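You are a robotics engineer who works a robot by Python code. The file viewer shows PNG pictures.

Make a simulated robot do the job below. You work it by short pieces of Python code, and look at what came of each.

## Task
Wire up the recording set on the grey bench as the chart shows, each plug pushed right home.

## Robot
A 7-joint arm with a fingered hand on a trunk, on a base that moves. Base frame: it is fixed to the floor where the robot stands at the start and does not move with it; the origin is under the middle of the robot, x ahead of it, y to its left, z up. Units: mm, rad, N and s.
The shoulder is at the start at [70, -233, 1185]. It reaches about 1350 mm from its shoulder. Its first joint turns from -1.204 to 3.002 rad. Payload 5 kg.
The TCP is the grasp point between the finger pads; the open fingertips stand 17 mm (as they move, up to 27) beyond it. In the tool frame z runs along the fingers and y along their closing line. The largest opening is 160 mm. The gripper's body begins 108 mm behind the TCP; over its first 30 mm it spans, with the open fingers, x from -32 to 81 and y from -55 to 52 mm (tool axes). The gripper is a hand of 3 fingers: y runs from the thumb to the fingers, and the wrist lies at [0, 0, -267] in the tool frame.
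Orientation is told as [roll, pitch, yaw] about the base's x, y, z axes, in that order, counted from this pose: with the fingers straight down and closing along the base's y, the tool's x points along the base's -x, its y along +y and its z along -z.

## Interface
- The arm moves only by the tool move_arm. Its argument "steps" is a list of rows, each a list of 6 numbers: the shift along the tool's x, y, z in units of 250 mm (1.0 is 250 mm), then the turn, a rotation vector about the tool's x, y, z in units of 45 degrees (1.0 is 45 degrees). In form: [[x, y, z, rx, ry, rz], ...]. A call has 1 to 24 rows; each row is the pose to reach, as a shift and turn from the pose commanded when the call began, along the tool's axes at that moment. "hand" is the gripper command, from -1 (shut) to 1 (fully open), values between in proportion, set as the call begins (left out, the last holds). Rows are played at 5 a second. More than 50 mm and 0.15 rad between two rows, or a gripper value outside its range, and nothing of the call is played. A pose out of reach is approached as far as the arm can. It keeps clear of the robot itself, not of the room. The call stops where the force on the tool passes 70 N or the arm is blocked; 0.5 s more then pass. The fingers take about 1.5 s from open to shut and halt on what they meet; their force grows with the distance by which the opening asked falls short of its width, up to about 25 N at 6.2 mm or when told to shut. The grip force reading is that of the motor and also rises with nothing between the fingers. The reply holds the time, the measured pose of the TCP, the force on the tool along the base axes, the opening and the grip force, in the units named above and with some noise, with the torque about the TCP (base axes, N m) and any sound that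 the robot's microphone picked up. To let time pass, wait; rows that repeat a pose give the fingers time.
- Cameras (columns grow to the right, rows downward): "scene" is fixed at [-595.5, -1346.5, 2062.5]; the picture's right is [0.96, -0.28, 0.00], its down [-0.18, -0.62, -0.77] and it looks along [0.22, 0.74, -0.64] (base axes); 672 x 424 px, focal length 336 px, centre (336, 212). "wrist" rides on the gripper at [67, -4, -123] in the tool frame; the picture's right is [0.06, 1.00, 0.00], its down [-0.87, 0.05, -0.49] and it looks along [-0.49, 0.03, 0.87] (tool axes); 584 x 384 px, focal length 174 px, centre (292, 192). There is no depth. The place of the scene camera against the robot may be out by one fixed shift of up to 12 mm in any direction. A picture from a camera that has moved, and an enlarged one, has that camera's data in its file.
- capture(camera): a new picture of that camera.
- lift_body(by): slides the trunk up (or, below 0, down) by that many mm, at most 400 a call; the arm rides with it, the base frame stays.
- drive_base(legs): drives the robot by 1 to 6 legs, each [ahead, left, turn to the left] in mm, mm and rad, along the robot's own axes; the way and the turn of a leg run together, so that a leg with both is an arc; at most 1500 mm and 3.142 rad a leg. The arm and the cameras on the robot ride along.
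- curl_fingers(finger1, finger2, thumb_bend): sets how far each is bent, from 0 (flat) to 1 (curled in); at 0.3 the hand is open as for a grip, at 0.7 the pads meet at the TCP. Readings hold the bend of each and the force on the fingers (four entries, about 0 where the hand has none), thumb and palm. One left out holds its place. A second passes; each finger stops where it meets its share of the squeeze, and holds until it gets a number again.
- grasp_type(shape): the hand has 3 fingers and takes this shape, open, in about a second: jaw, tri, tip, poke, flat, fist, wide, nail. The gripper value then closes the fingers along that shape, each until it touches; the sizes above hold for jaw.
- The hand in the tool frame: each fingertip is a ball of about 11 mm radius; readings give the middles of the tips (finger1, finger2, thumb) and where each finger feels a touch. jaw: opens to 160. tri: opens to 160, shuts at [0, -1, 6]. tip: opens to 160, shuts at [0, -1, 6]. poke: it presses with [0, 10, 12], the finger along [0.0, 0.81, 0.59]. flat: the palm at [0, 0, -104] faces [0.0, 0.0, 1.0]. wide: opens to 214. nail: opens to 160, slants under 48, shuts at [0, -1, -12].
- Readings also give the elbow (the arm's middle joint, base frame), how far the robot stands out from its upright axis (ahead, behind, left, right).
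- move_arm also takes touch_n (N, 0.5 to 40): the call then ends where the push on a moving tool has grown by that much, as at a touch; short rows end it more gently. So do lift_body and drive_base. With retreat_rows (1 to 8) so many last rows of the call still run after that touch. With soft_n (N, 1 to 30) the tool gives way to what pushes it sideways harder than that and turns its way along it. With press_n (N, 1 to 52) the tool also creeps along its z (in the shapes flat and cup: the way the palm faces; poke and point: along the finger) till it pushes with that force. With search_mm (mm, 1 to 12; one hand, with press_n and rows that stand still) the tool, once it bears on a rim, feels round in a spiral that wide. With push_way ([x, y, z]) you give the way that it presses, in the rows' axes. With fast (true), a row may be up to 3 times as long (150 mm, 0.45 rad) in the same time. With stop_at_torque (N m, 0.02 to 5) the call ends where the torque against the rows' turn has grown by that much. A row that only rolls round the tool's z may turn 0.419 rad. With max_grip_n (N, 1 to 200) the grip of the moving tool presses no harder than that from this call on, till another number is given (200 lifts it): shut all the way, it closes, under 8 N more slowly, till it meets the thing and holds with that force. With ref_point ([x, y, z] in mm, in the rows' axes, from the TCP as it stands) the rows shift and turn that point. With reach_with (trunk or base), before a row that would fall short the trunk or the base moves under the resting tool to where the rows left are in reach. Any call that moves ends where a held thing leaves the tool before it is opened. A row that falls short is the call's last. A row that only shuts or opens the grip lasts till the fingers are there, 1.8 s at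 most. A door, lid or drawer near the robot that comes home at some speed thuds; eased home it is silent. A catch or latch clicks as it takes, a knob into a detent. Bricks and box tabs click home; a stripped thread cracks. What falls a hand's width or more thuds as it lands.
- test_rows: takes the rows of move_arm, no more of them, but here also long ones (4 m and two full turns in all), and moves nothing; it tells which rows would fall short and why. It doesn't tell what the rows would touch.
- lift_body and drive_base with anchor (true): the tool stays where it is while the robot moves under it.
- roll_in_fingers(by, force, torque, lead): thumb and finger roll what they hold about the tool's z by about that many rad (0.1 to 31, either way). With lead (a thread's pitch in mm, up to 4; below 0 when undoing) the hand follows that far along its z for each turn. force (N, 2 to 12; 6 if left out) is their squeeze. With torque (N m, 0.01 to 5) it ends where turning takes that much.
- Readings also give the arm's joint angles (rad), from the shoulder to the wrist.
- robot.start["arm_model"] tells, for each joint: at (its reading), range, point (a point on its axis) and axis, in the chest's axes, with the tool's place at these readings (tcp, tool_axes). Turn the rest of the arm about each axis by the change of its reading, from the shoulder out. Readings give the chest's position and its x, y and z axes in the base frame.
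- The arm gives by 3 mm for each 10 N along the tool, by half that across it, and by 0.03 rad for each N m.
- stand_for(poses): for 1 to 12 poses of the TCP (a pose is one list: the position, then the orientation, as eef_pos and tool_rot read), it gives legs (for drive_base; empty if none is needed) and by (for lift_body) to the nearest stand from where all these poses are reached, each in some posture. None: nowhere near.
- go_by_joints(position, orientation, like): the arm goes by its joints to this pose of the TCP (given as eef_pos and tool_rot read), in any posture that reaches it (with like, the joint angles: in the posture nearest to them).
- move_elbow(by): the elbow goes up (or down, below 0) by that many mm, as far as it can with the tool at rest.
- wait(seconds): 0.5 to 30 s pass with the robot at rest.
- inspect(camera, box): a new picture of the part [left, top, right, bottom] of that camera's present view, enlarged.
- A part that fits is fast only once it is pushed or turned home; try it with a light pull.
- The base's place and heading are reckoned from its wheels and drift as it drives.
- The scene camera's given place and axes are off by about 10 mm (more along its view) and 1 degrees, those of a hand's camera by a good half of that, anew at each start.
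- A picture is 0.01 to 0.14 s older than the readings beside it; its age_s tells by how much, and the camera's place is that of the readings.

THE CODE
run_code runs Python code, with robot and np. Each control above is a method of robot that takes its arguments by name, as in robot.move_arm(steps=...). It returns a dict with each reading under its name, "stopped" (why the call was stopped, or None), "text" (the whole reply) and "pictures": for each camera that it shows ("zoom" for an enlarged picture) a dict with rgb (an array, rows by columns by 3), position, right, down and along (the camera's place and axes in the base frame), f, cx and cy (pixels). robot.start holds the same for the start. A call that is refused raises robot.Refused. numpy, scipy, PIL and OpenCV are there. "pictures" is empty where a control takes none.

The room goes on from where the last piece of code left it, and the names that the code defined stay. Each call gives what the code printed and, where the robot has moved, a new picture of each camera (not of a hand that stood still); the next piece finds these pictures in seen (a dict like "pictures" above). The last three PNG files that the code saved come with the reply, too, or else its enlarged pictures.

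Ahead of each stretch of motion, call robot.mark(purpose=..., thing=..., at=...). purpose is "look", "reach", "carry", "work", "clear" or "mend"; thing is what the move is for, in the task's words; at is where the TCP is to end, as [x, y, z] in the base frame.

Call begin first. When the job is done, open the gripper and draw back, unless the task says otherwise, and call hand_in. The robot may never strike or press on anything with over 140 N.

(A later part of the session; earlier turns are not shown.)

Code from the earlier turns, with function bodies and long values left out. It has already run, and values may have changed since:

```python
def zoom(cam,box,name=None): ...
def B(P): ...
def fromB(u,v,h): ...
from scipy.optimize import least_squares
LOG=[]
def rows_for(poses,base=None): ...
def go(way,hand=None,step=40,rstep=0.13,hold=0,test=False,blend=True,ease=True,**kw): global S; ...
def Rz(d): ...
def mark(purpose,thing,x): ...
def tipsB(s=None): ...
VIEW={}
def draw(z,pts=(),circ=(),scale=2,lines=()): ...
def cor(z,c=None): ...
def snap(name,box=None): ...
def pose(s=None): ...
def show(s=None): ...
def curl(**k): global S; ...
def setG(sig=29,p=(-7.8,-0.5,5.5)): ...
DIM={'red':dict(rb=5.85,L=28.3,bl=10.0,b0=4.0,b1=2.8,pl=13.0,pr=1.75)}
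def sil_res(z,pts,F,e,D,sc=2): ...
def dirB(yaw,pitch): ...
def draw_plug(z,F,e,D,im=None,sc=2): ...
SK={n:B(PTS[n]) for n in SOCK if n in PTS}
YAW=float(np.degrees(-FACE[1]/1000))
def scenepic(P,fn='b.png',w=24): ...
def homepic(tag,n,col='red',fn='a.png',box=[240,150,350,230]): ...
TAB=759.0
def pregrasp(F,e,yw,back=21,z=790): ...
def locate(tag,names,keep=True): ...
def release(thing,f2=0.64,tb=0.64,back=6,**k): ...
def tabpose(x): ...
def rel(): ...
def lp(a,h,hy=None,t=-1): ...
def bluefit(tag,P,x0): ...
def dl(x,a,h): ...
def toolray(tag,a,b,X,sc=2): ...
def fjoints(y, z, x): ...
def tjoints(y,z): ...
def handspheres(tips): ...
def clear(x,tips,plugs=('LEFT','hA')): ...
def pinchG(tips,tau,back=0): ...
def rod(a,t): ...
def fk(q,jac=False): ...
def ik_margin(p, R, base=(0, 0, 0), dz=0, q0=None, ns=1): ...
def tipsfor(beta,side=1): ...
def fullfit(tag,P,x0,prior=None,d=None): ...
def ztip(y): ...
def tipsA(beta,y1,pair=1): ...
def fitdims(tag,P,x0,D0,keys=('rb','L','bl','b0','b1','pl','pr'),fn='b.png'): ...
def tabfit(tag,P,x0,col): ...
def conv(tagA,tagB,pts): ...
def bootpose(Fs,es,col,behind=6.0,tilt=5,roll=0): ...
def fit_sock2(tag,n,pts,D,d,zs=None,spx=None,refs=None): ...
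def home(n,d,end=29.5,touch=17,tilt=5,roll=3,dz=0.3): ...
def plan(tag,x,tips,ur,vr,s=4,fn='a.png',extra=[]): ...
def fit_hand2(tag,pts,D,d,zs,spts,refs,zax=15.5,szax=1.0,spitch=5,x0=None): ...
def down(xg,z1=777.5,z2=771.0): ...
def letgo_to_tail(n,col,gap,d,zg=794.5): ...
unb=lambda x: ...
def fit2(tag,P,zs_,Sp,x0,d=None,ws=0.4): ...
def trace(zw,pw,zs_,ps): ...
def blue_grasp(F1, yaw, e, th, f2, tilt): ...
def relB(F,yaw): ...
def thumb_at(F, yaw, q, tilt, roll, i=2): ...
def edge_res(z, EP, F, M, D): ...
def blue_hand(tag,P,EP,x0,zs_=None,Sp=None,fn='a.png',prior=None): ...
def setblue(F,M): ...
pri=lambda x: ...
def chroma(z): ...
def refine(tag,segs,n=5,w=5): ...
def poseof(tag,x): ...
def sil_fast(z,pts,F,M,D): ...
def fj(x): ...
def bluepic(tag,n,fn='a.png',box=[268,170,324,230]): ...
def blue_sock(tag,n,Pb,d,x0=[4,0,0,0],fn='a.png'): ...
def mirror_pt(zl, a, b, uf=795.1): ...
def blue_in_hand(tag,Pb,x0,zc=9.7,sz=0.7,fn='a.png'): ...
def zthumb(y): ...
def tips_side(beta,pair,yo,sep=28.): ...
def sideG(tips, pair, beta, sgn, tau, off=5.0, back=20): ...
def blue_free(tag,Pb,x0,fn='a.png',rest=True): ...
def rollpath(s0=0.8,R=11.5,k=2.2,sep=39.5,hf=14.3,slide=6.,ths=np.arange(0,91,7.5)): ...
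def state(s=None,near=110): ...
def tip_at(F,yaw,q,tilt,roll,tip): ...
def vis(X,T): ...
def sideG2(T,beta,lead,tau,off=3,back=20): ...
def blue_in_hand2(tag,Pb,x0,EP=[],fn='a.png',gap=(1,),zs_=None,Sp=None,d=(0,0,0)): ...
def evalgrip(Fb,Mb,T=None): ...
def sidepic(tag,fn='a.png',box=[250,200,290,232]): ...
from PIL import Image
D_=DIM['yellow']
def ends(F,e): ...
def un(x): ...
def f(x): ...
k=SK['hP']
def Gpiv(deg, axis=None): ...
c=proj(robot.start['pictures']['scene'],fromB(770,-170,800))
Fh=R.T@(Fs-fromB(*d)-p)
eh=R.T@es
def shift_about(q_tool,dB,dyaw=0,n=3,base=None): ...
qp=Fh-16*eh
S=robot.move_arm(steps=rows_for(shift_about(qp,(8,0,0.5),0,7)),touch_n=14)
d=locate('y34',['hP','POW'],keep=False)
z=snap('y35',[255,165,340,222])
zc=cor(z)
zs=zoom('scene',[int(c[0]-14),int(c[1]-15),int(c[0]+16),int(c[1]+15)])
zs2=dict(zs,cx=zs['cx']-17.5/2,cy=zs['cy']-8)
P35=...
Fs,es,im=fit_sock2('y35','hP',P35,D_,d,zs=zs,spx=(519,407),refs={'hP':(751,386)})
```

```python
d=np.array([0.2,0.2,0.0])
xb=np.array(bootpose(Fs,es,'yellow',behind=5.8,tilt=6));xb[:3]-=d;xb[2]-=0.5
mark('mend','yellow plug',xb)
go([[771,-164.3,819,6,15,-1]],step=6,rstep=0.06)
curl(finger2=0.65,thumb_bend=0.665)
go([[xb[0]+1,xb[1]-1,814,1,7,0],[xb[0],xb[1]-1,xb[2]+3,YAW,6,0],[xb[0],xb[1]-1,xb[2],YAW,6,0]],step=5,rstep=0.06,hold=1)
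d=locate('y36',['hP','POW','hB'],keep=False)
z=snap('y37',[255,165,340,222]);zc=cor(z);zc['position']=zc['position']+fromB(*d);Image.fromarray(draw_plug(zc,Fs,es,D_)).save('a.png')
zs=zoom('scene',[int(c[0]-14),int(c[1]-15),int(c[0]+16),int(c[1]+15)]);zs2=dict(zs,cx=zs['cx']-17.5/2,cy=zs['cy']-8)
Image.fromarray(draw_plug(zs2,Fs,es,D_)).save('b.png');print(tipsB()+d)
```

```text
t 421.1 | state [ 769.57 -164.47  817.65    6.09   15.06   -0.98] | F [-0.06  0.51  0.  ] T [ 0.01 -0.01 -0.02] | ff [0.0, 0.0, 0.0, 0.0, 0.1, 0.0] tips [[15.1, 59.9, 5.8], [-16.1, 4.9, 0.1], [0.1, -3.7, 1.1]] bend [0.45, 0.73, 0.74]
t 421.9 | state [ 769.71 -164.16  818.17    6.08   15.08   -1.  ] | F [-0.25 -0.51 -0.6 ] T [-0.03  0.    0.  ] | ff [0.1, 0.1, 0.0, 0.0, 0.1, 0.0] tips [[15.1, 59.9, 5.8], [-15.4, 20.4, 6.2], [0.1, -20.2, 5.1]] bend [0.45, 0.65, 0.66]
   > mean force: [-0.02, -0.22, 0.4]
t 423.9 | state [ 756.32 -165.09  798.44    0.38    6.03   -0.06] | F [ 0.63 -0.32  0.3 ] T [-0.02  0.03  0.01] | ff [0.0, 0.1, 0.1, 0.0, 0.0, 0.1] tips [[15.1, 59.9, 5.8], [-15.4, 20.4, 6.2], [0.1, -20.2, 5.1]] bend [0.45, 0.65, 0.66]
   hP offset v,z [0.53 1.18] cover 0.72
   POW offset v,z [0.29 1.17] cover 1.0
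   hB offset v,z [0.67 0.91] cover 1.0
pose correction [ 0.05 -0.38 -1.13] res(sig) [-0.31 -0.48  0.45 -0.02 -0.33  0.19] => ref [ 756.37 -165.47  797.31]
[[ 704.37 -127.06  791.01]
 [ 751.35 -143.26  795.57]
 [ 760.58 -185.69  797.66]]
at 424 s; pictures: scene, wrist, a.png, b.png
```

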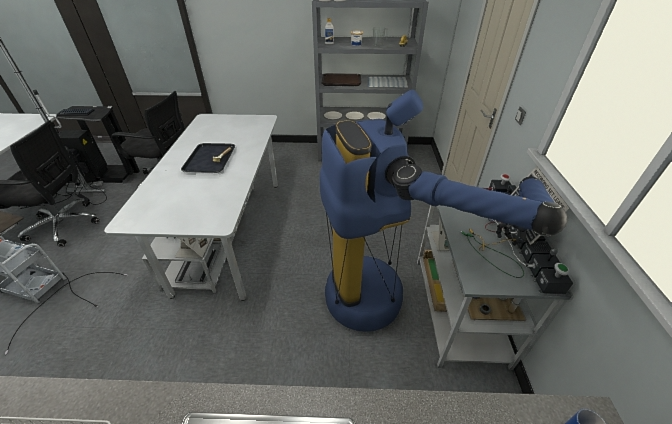

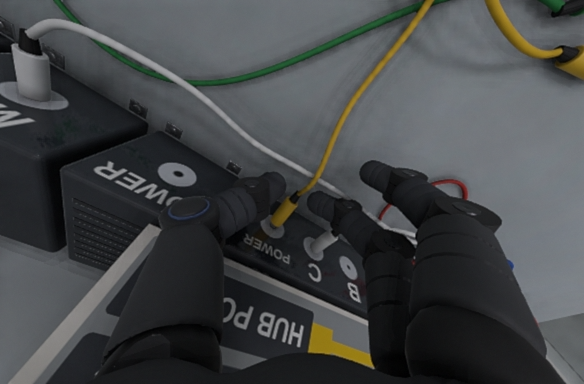

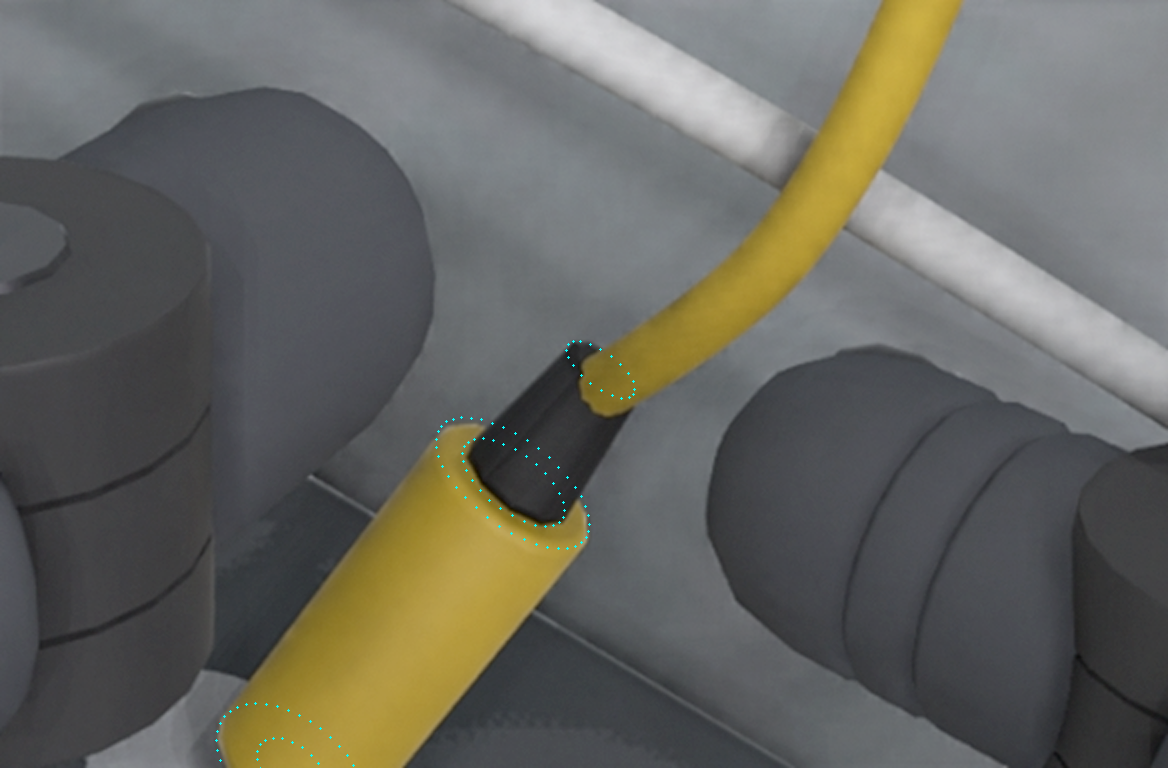

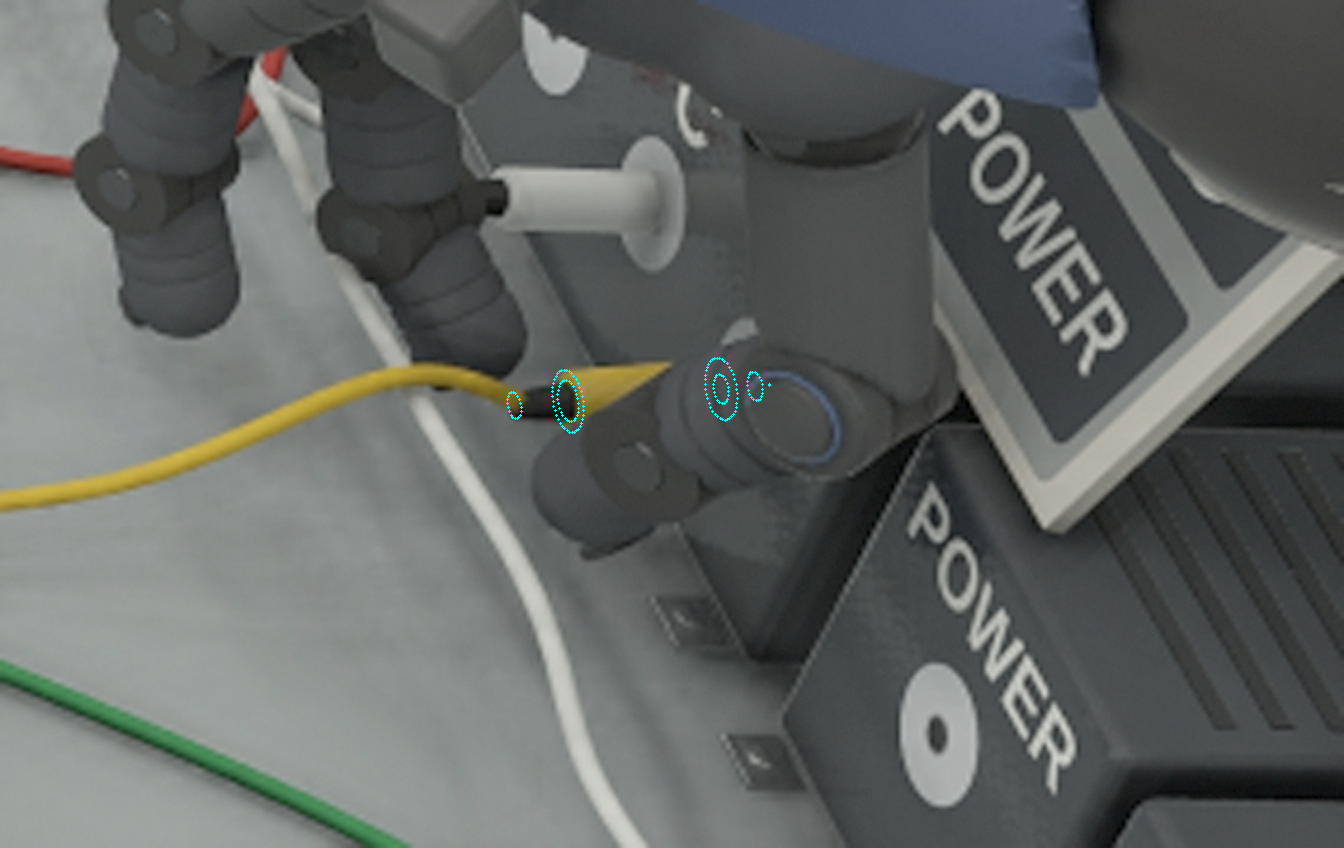

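```python
mark('work','yellow plug',[k[0]-32,k[1],799,YAW,6,0])
curl(finger2=0.73,thumb_bend=0.725)
z=snap('y38',[255,165,340,222]);zc=cor(z);zc['position']=zc['position']+fromB(*d);Image.fromarray(draw_plug(zc,Fs,es,D_)).save('a.png');print(tipsB()+d)
```

```text
t 425.1 | state [ 756.03 -164.65  798.55    0.52    6.03   -0.06] | F [-1.04  1.87 -0.1 ] T [-0.03  0.01  0.08] | ff [0.0, 10.6, 0.0, 0.0, 7.7, 0.0] tips [[15.1, 59.9, 5.8], [-15.3, 9.5, 3.8], [-0.7, -9.1, 3.3]] bend [0.45, 0.71, 0.71]
   > mean force: [-0.43, 0.8, 0.31]
   > touch: [-, [-14.0, 1.8, 4.0], [-5.8, -1.1, 3.9]]
[[ 703.98 -126.74  791.11]
 [ 756.66 -151.97  798.69]
 [ 754.71 -175.54  798.99]]
at 425 s; pictures: scene, wrist, a.png
```

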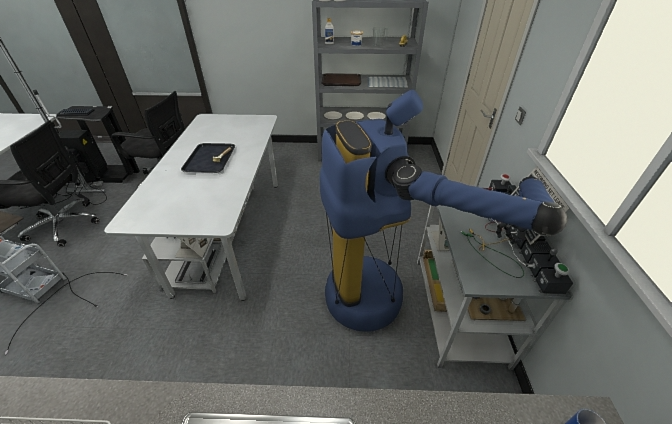

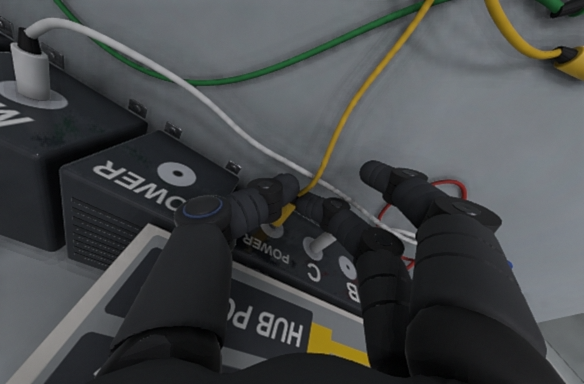

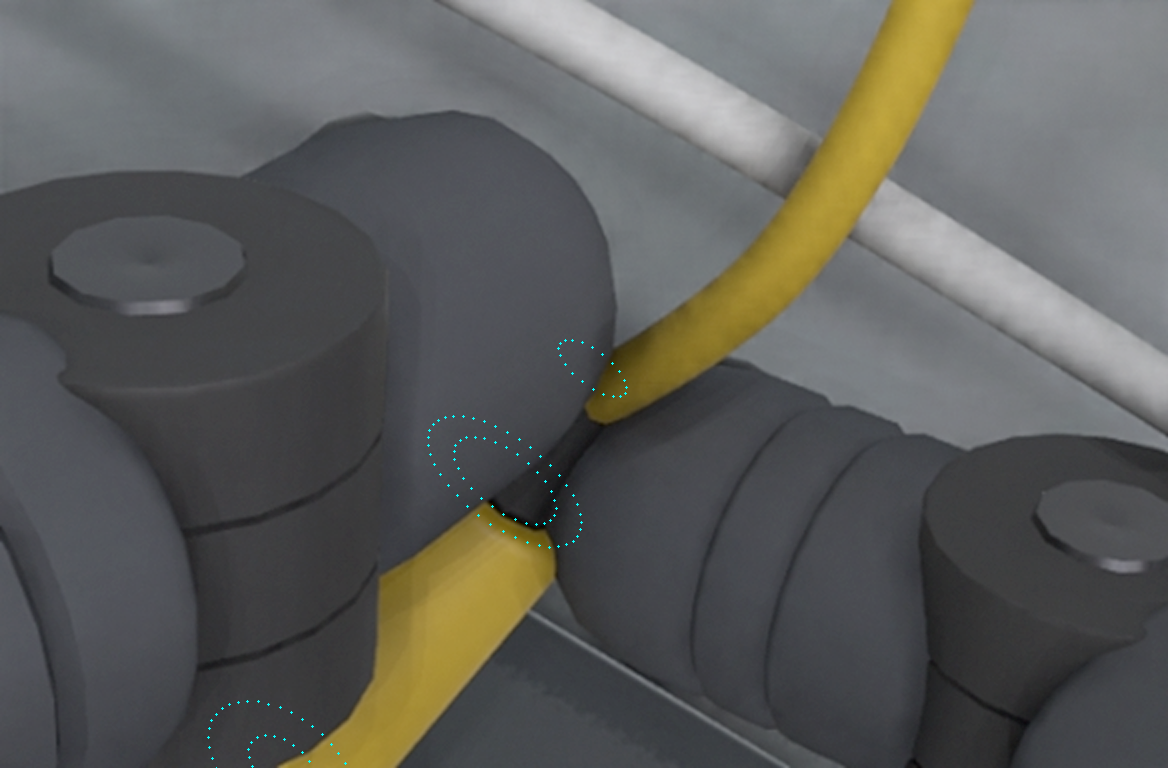

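```python
x=state()
go([[x[0]+2,x[1]+1.8,x[2]+1.6,YAW,6,0],[x[0]+4,x[1]+2.2,x[2]+2,YAW,6,0],[x[0]+11.5,x[1]+2.2,x[2]+2,YAW,6,0]],step=2,ease=False,blend=False,touch_n=18)
d=locate('y39',['hP','POW','hB'],keep=False)
homepic('y40','hP',col='yellow',box=[245,170,330,235])
```

```text
t 427.0 | state [ 763.62 -162.45  800.44    0.31    5.68   -0.01] | F [-16.67   0.07   1.9 ] T [0.01 0.03 0.16] | ff [0.1, 11.3, 0.1, 0.1, 7.0, 0.1] tips [[15.1, 59.9, 5.8], [-15.0, 10.7, 3.3], [-0.7, -9.1, 3.3]] bend [0.45, 0.7, 0.71]
   > touch: [-, [-15.9, 2.7, 5.0], [-7.3, -2.4, 3.4]]
   > heard: snap
   hP offset v,z [1.23 0.3 ] cover 0.44
   POW offset v,z [0.87 0.11] cover 1.0
   hB offset v,z [0.81 0.38] cover 0.67
pose correction [ 0.06 -0.92 -0.26] res(sig) [-0.52 -0.5  -0.08  0.17  0.19 -0.16] => ref [ 763.69 -163.37  800.17]
at 427 s; pictures: scene, wrist, a.png
```

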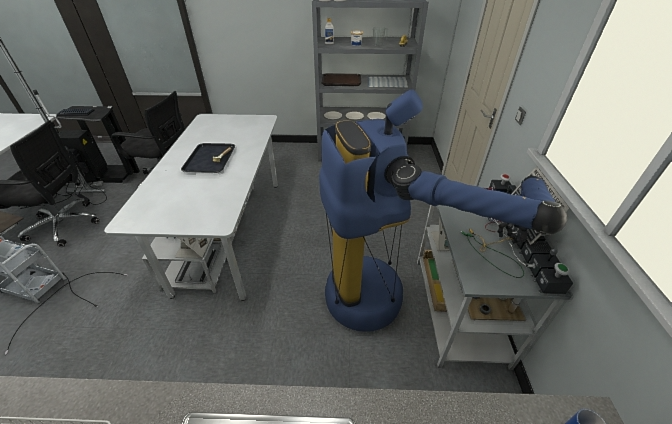

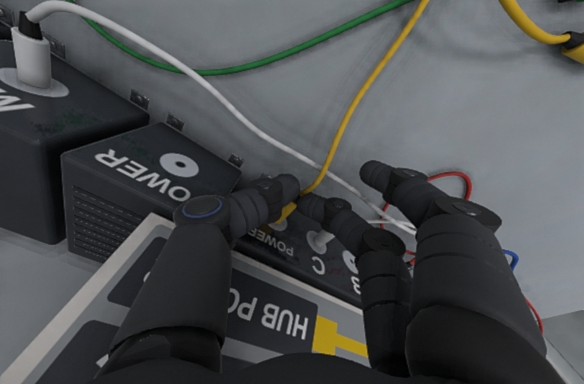

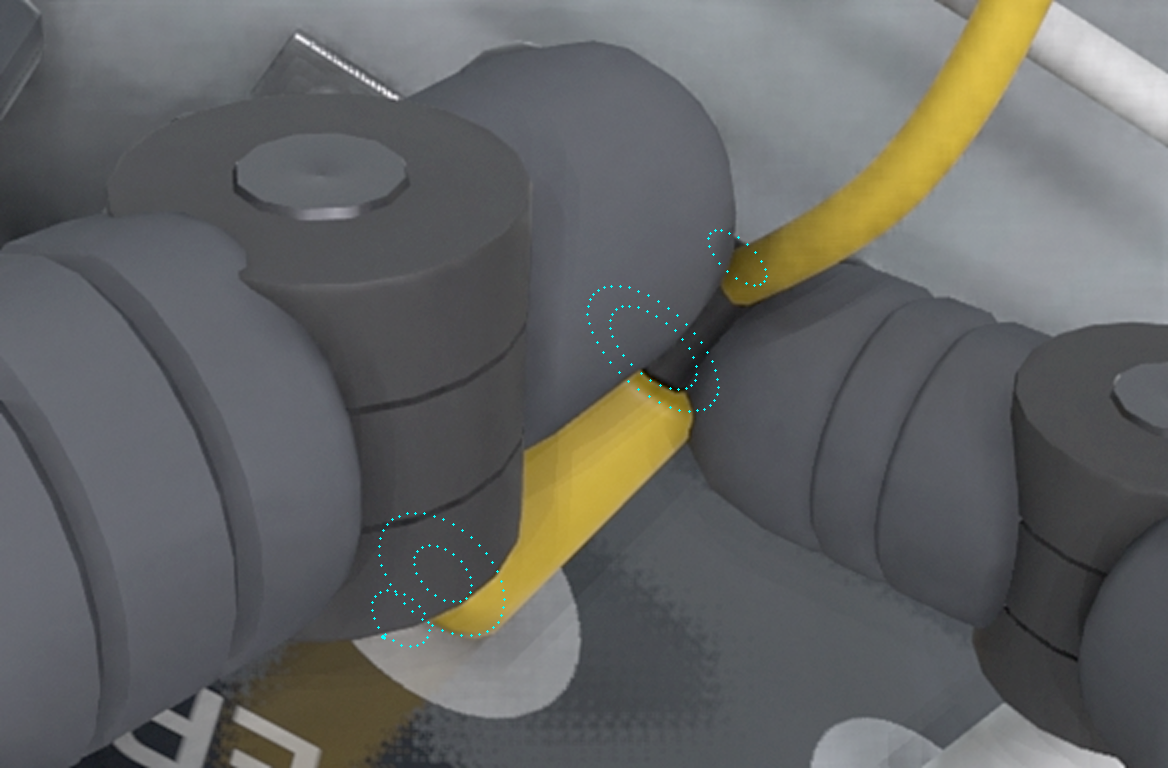

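```python
release('yellow plug',f2=0.65,tb=0.65,back=6)
homepic('y41','hP',col='yellow',box=[245,170,330,235])
zs=scenepic([600,-130,770],'b.png',w=30)
z=snap('y42');plan('y42',state(),S['fingertips'],(480,800),(-330,0),s=2.5,fn='c.png')
```

```text
t 427.6 | state [ 760.78 -162.75  800.54    0.13    5.88   -0.06] | F [-4.55  0.07  1.3 ] T [0.02 0.04 0.11] | ff [0.1, 8.2, 0.1, 0.0, 6.3, 0.0] tips [[15.1, 59.9, 5.8], [-14.8, 10.2, 3.9], [0.6, -8.6, 4.4]] bend [0.45, 0.71, 0.7]
   > touch: [-, [-13.5, 2.0, 4.7], [-5.7, -1.5, 5.1]]
t 428.8 | state [ 762.25 -162.79  800.71   -0.01    5.98   -0.03] | F [-0.1  -0.35 -0.1 ] T [-0.04  0.01  0.02] | ff [0.0, 0.0, 0.0, 0.0, 0.0, 0.1] tips [[15.1, 59.9, 5.8], [-14.9, 21.0, 5.5], [-0.6, -22.5, 4.6]] bend [0.45, 0.65, 0.64]
   > mean force: [-0.53, 0.21, 0.2]
at 429 s; pictures: scene, wrist, a.png, b.png, c.png
```

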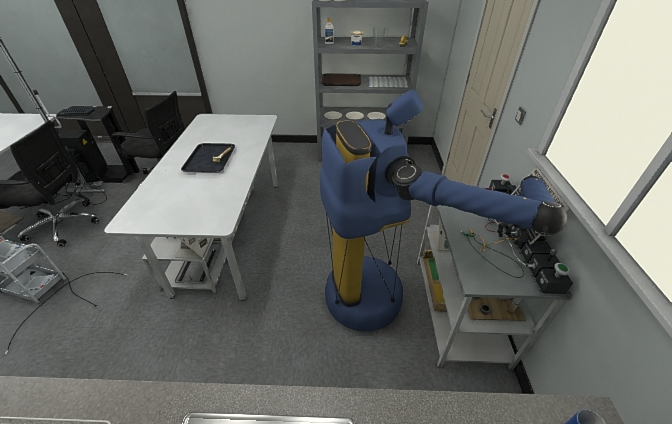

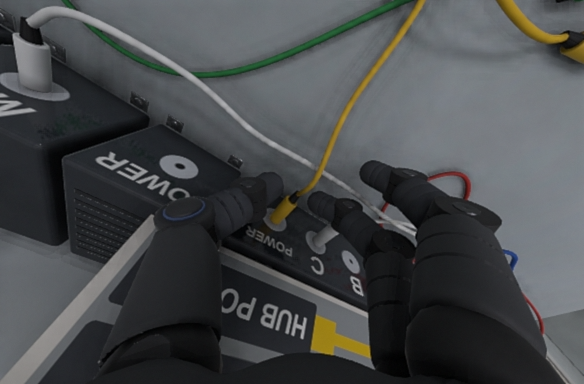

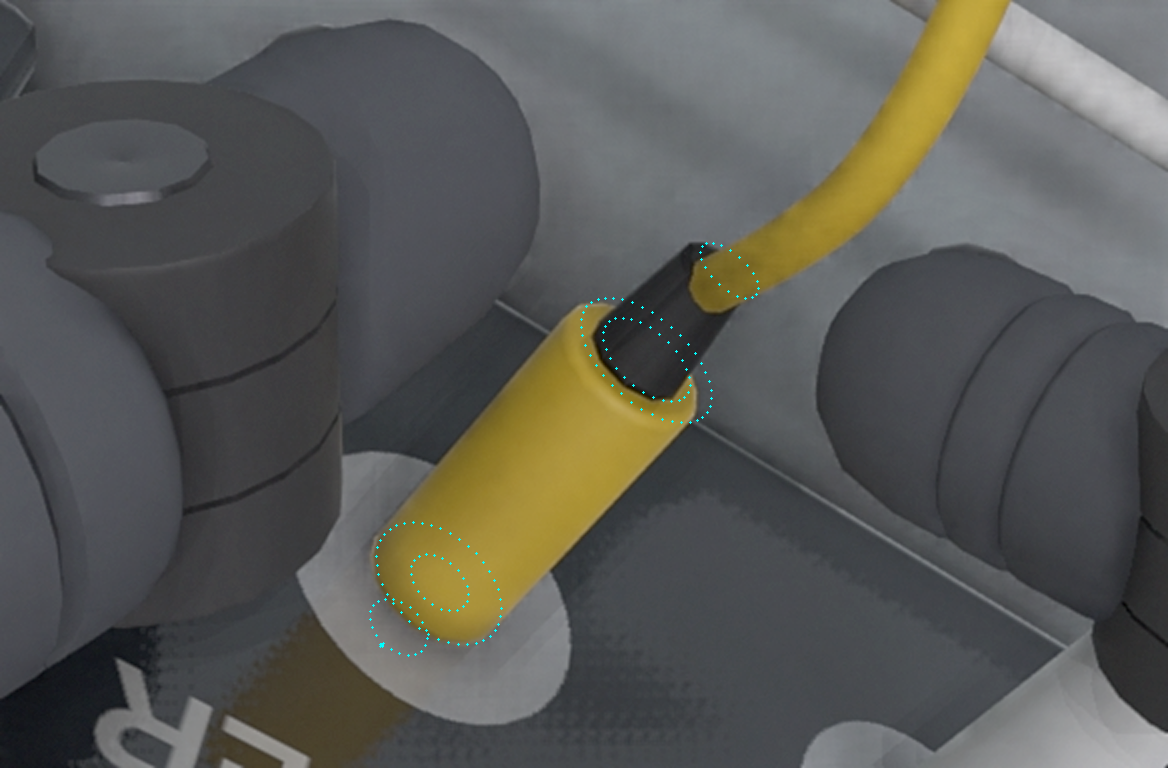

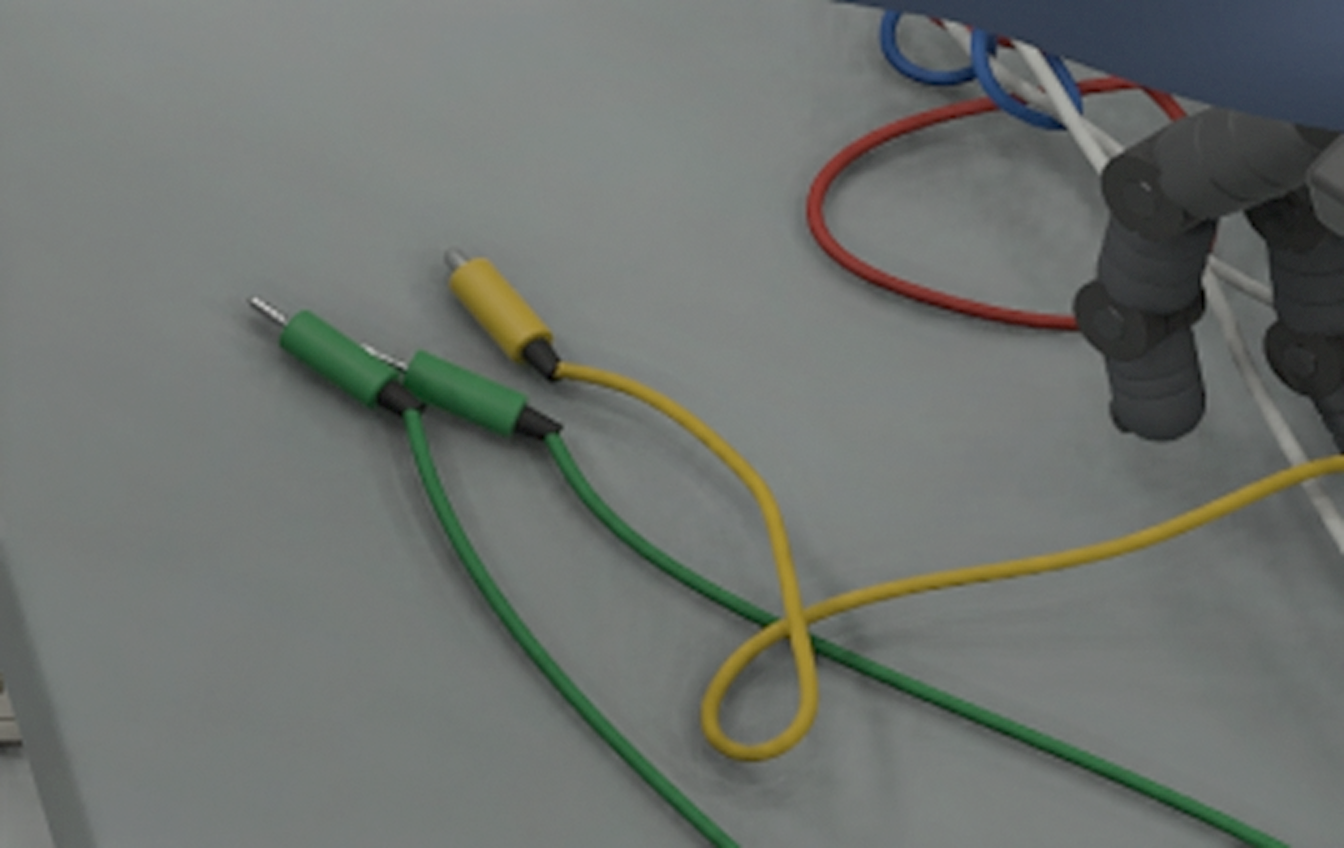

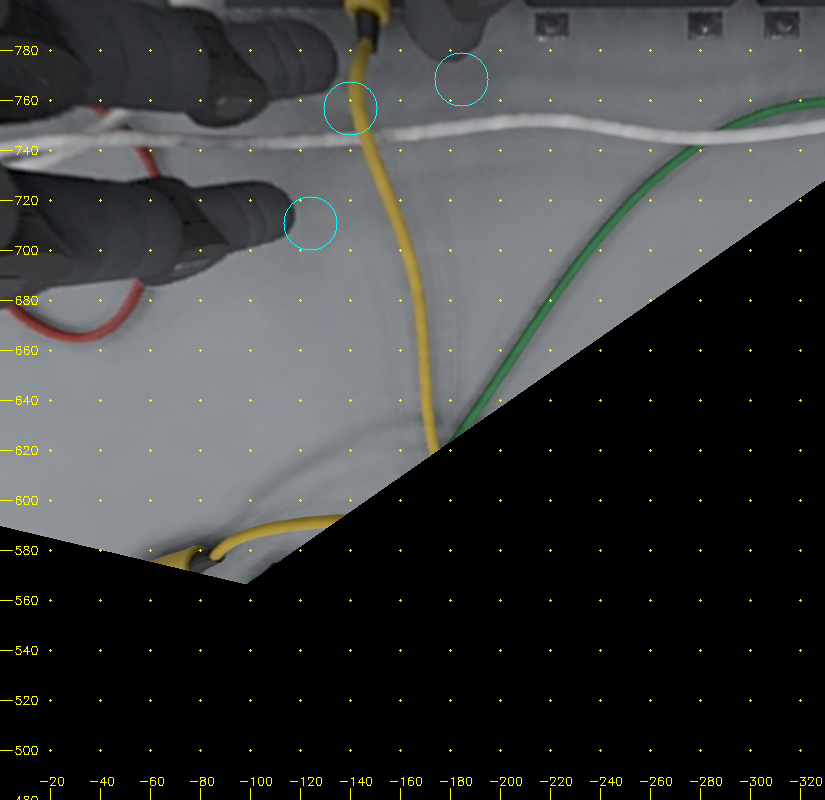

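```python
setG(30,(-7.5,-6,5.4))
x=state();print(x)
mark('reach','yellow plug',[575,-76,773,112,0,0])
go([[x[0]-3,x[1],x[2]+22,x[3],5,0],[x[0]-25,x[1]+5,848,12,3,0],[640,-105,858,70,0,0],[585,-78,835,106,0,0],[577,-74,806,112,0,0]],step=30,rstep=0.14,hold=1)
z=snap('b1',[225,120,375,220]);Image.fromarray(draw(z)).save('a.png')
zs=scenepic([575,-90,770],'b.png',w=16)
```

```text
[ 765.   -166.98  800.6     2.97    5.97   -0.34]
t 432.4 | state [574.62 -74.88 804.76 111.92   0.1    0.23] | F [0.22 0.28 0.3 ] T [0.03 0.02 0.02] | ff [0.0, 0.1, 0.0, 0.0, 0.1, 0.0] tips [[15.1, 59.9, 5.8], [-14.9, 19.7, 5.3], [-0.6, -22.5, 4.6]] bend [0.45, 0.65, 0.64]
at 432 s; pictures: scene, wrist, a.png, b.png
```

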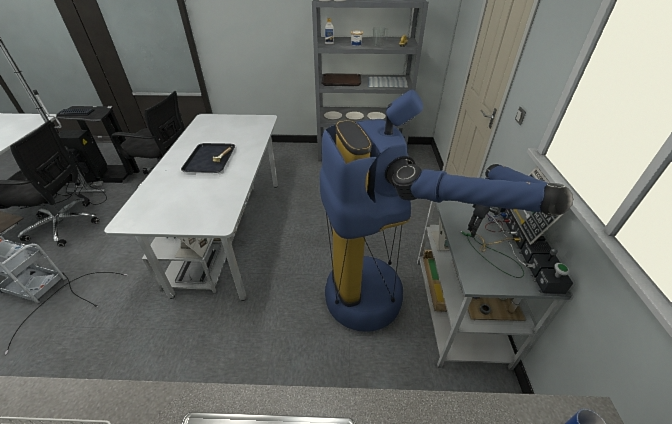

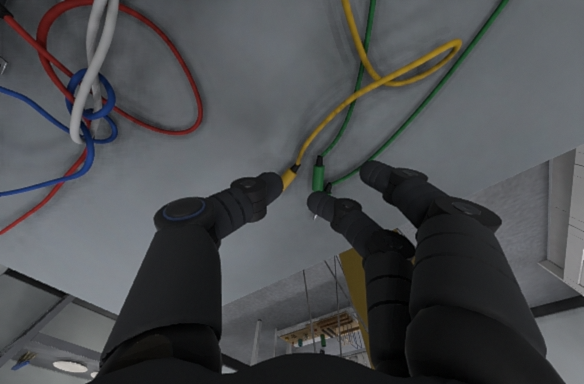

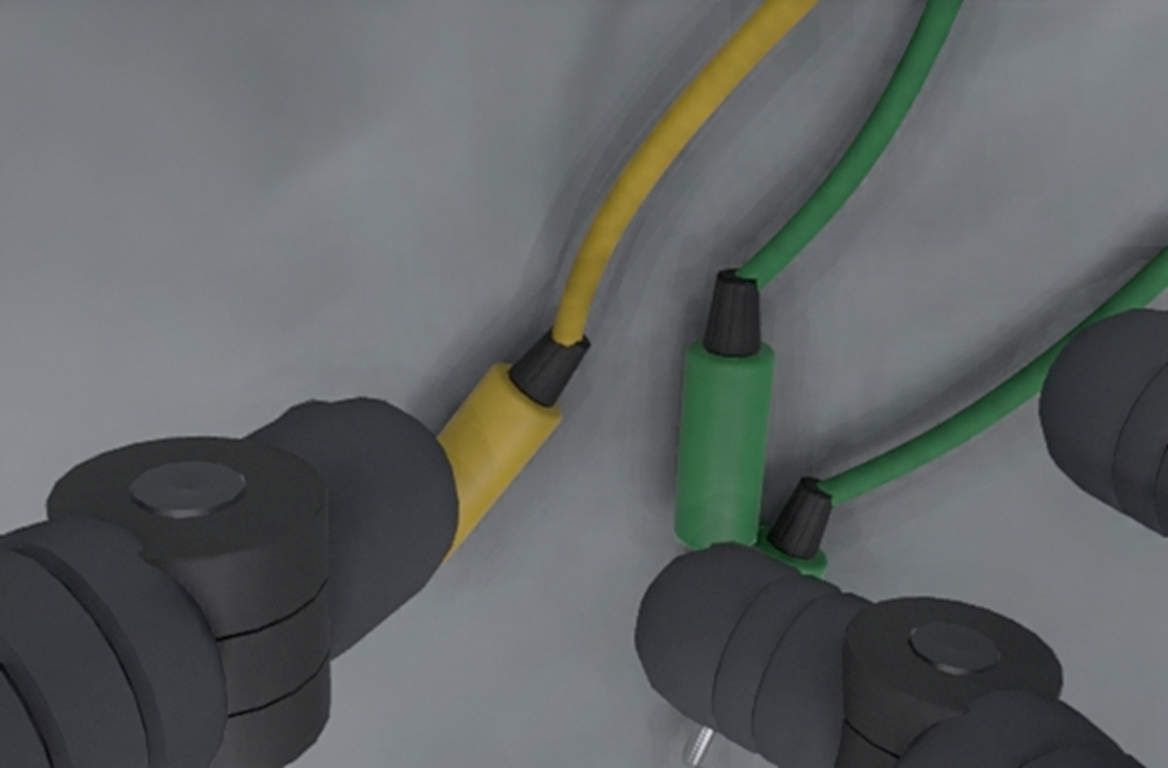

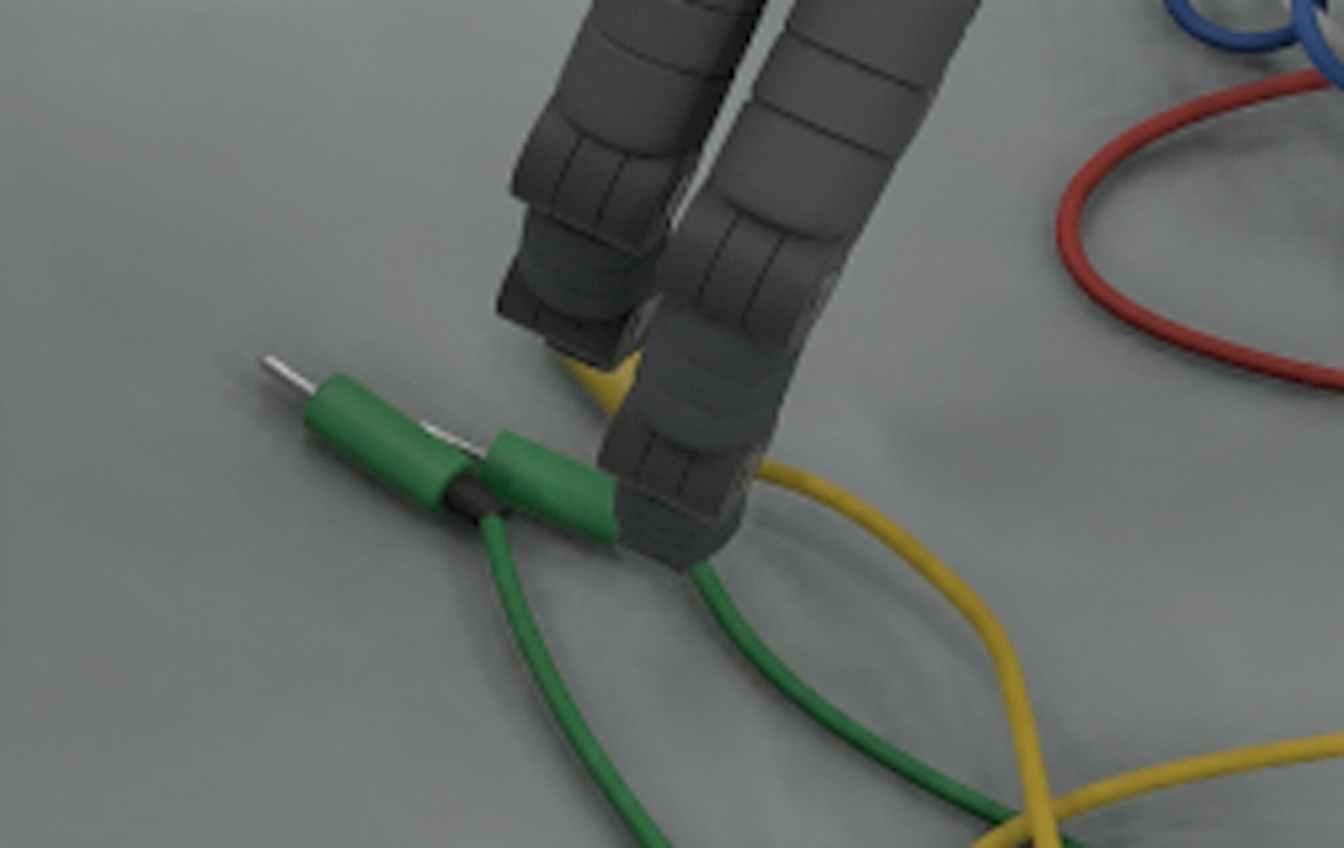

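```python
DIM['green']=DIM['red']
PG2={'body':[(686,355),(681,440),(676,525),(774,358),(766,440),(758,525),(690,545),(700,342),(765,345)],'boot':[(718,275),(710,315),(757,285),(760,330),(732,269)]}
FG2,eG2,ywG2=tabfit('b1',PG2,[545,-90,140],'green')
zs=scenepic([600,-130,770],'b.png',w=30)
SG={'body':[(404,383),(420,352),(455,410),(475,375),(508,433),(527,398)],'boot':[(562,428),(545,440),(545,412)],'pin':[(363,347)]}
def fo(o): return sil_res(dict(zs,cx=zs['cx']+o[0],cy=zs['cy']+o[1]),SG,fromB(*FG2),fromB(*eG2),DIM['green'])
so=least_squares(fo,[0,-10.],jac='3-point',diff_step=1e-2);print(so.x,so.fun.round(2))
zsl=dict(zs,cx=zs['cx']+so.x[0],cy=zs['cy']+so.x[1])
SB={'body':[(449,285),(485,259),(482,323),(519,297),(518,361),(552,336)],'pin':[(446,255),(455,250)],'boot':[(556,380),(563,365)]}
PB={'body':[(497,365),(470,398),(440,433),(560,415),(530,455),(490,505),(450,557),(510,364)],'boot':[(590,345),(575,372),(528,355),(548,333)]}
zb=cor(VIEW['b1'])
def f(x):
    F,e=un(x);return np.r_[sil_res(zb,PB,F,e,D_)/0.15,sil_res(zsl,SB,F,e,D_)/0.5,(x[2]-(TAB+5.7))/0.7]
s=least_squares(f,[567,-55,765,112,-8],jac='3-point');print(s.x,s.fun.round(1))
F,e=un(s.x);im=draw_plug(zb,F,e,D_);Image.fromarray(draw_plug(zb,fromB(*FG2),fromB(*eG2),DIM['green'],im=im)).save('a.png')
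print(B(F-e*22))
```

```text
b1 green [542.69 -89.59 144.97] res [ 0.05 -0.   -0.06 -0.16 -0.16 -0.11 -0.37 -0.3  -0.13 -0.08 -0.17 -0.07
  0.02  0.14]
[ 1.32 -7.08] [-1.14 -0.64 -1.25 -0.56 -0.95 -0.33 -0.21 -0.18  0.39 -0.91]
[567.51 -53.71 764.29 108.45  -1.42] [-0.3 -1.1  0.7 -1.4 -1.8 -0.6  1.8  1.  -0.   0.2 -1.6  0.4 -0.4  0.1
 -0.9 -0.7 -0.9 -0.8 -1.7 -0.9 -0.1 -0.9 -0.6]
[574.47 -74.57 764.84]
at 432 s; pictures: b.png, a.png
```

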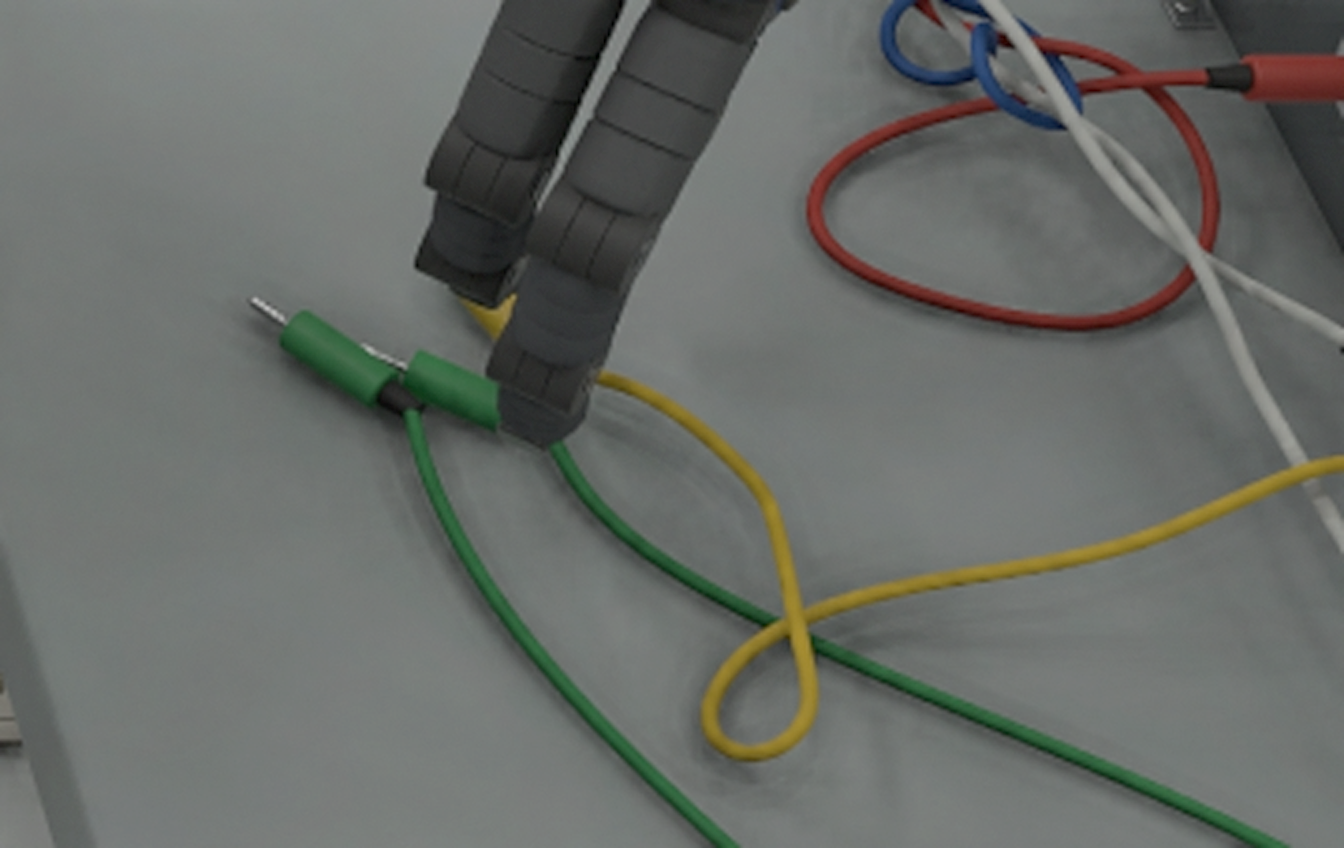

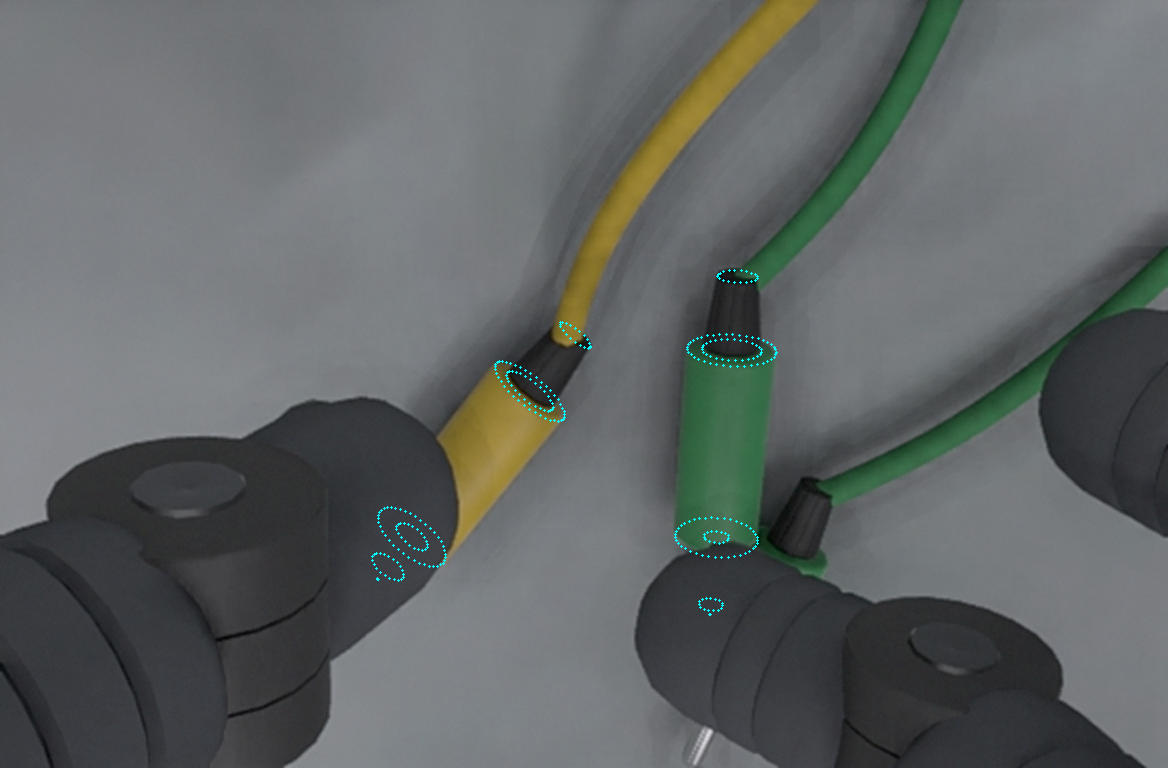

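```python
setG(33,(-7.7,-0.6,5.4))
curl(finger2=0.675)
xg=pregrasp(B(F),B(e),s.x[3],back=23.5);print(xg)
go([[xg[0],xg[1],785,xg[3],0,0]],step=10,hold=1)
z=snap('b2',[255,160,355,226]);zc=cor(z);im=draw_plug(zc,F,e,D_);Image.fromarray(draw_plug(zc,fromB(*FG2),fromB(*eG2),DIM['green'],im=im)).save('a.png')
print(relB(F,s.x[3]))
```

```text
t 433.3 | state [571.14 -79.1  805.04 108.83   0.15   0.24] | F [-0.16 -0.47 -0.3 ] T [-0.01 -0.   -0.02] | ff [0.0, 0.0, 0.0, 0.0, 0.0, 0.0] tips [[15.1, 59.9, 5.8], [-14.5, 16.5, 5.6], [-0.6, -22.5, 4.6]] bend [0.45, 0.67, 0.64]
   > mean force: [-0.08, 0.08, -0.1]
[np.float64(574.9489708868198), np.float64(-75.99147998294836), 790, np.float64(108.45363059525798), 0, 0]
t 434.3 | state [577.77 -75.95 786.14 108.75  -0.1   -0.07] | F [-0.73 -0.35 -0.1 ] T [-0.04  0.05 -0.03] | ff [0.1, 0.1, 0.1, 0.1, 0.1, 0.1] tips [[15.1, 59.9, 5.8], [-14.5, 16.5, 5.6], [-0.6, -22.5, 4.6]] bend [0.45, 0.67, 0.64]
[[-76.6  35.4  26.8]
 [-28.1  15.3  26.9]
 [-18.3 -24.9  28. ]]
at 434 s; pictures: scene, wrist, a.png
```

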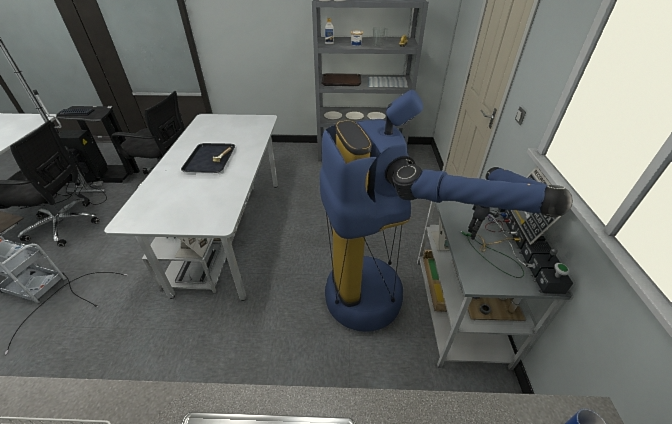

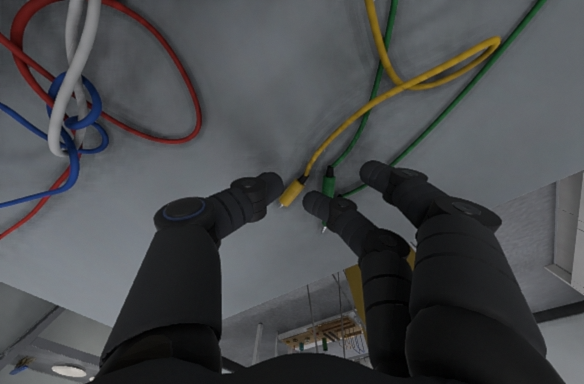

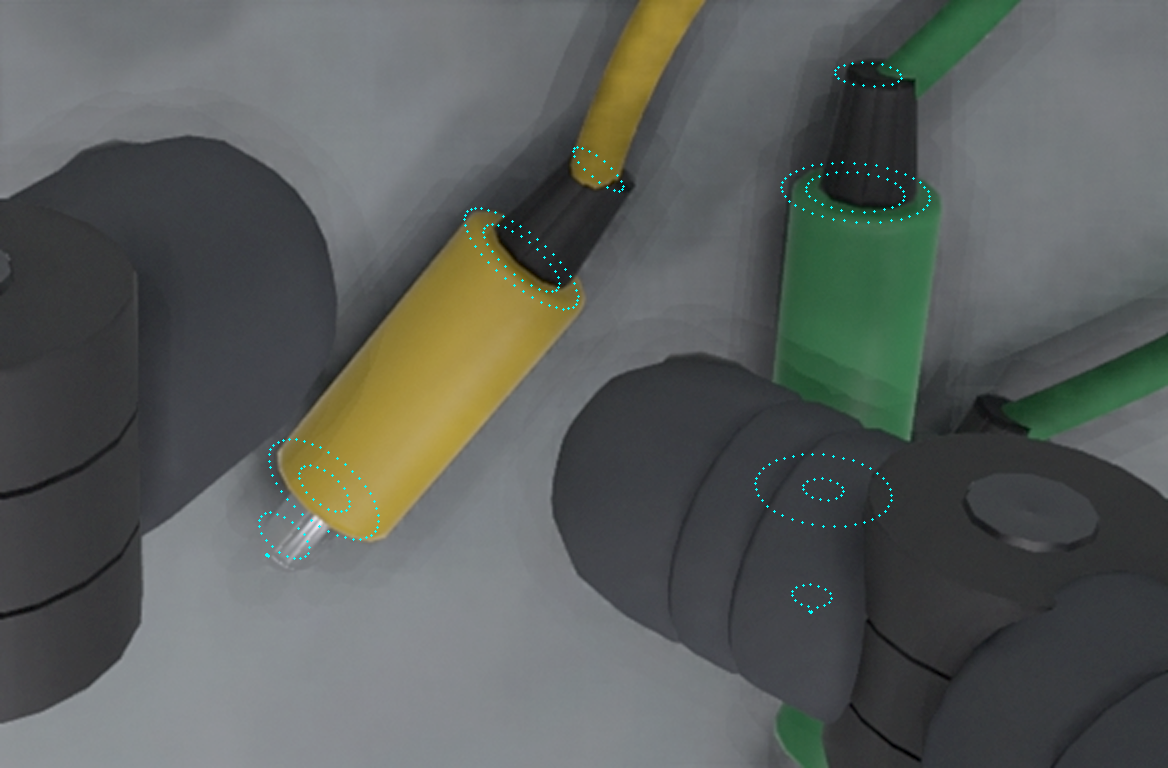

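```python
xg=[575.0,-76.2,790,108.6,0,0]
down(xg)
z=snap('b3',[255,160,355,226]);zc=cor(z);im=draw_plug(zc,F,e,D_);Image.fromarray(draw_plug(zc,fromB(*FG2),fromB(*eG2),DIM['green'],im=im)).save('a.png')
print(relB(F,s.x[3]))
```

```text
t 437.0 | state [573.77 -76.75 775.09 108.85   0.11   0.21] | F [-0.03 -0.22  2.1 ] T [-0.01  0.01  0.01] | ff [0.0, 1.7, 0.0, 0.0, 0.1, 0.0] tips [[15.1, 59.9, 5.8], [-15.3, 17.7, 8.5], [-0.6, -22.5, 4.6]] bend [0.45, 0.66, 0.64]
   > touch: [-, [-12.9, 17.4, 19.8], -]
   > stopped in row 7: the force on the tool changed by as much as was asked; the commanded pose now lies on the row's line, as far along as the tool got
[[-76.2  39.3  15.7]
 [-27.6  20.8  13.1]
 [-17.7 -20.8  16.8]]
at 437 s; pictures: scene, wrist, a.png
```

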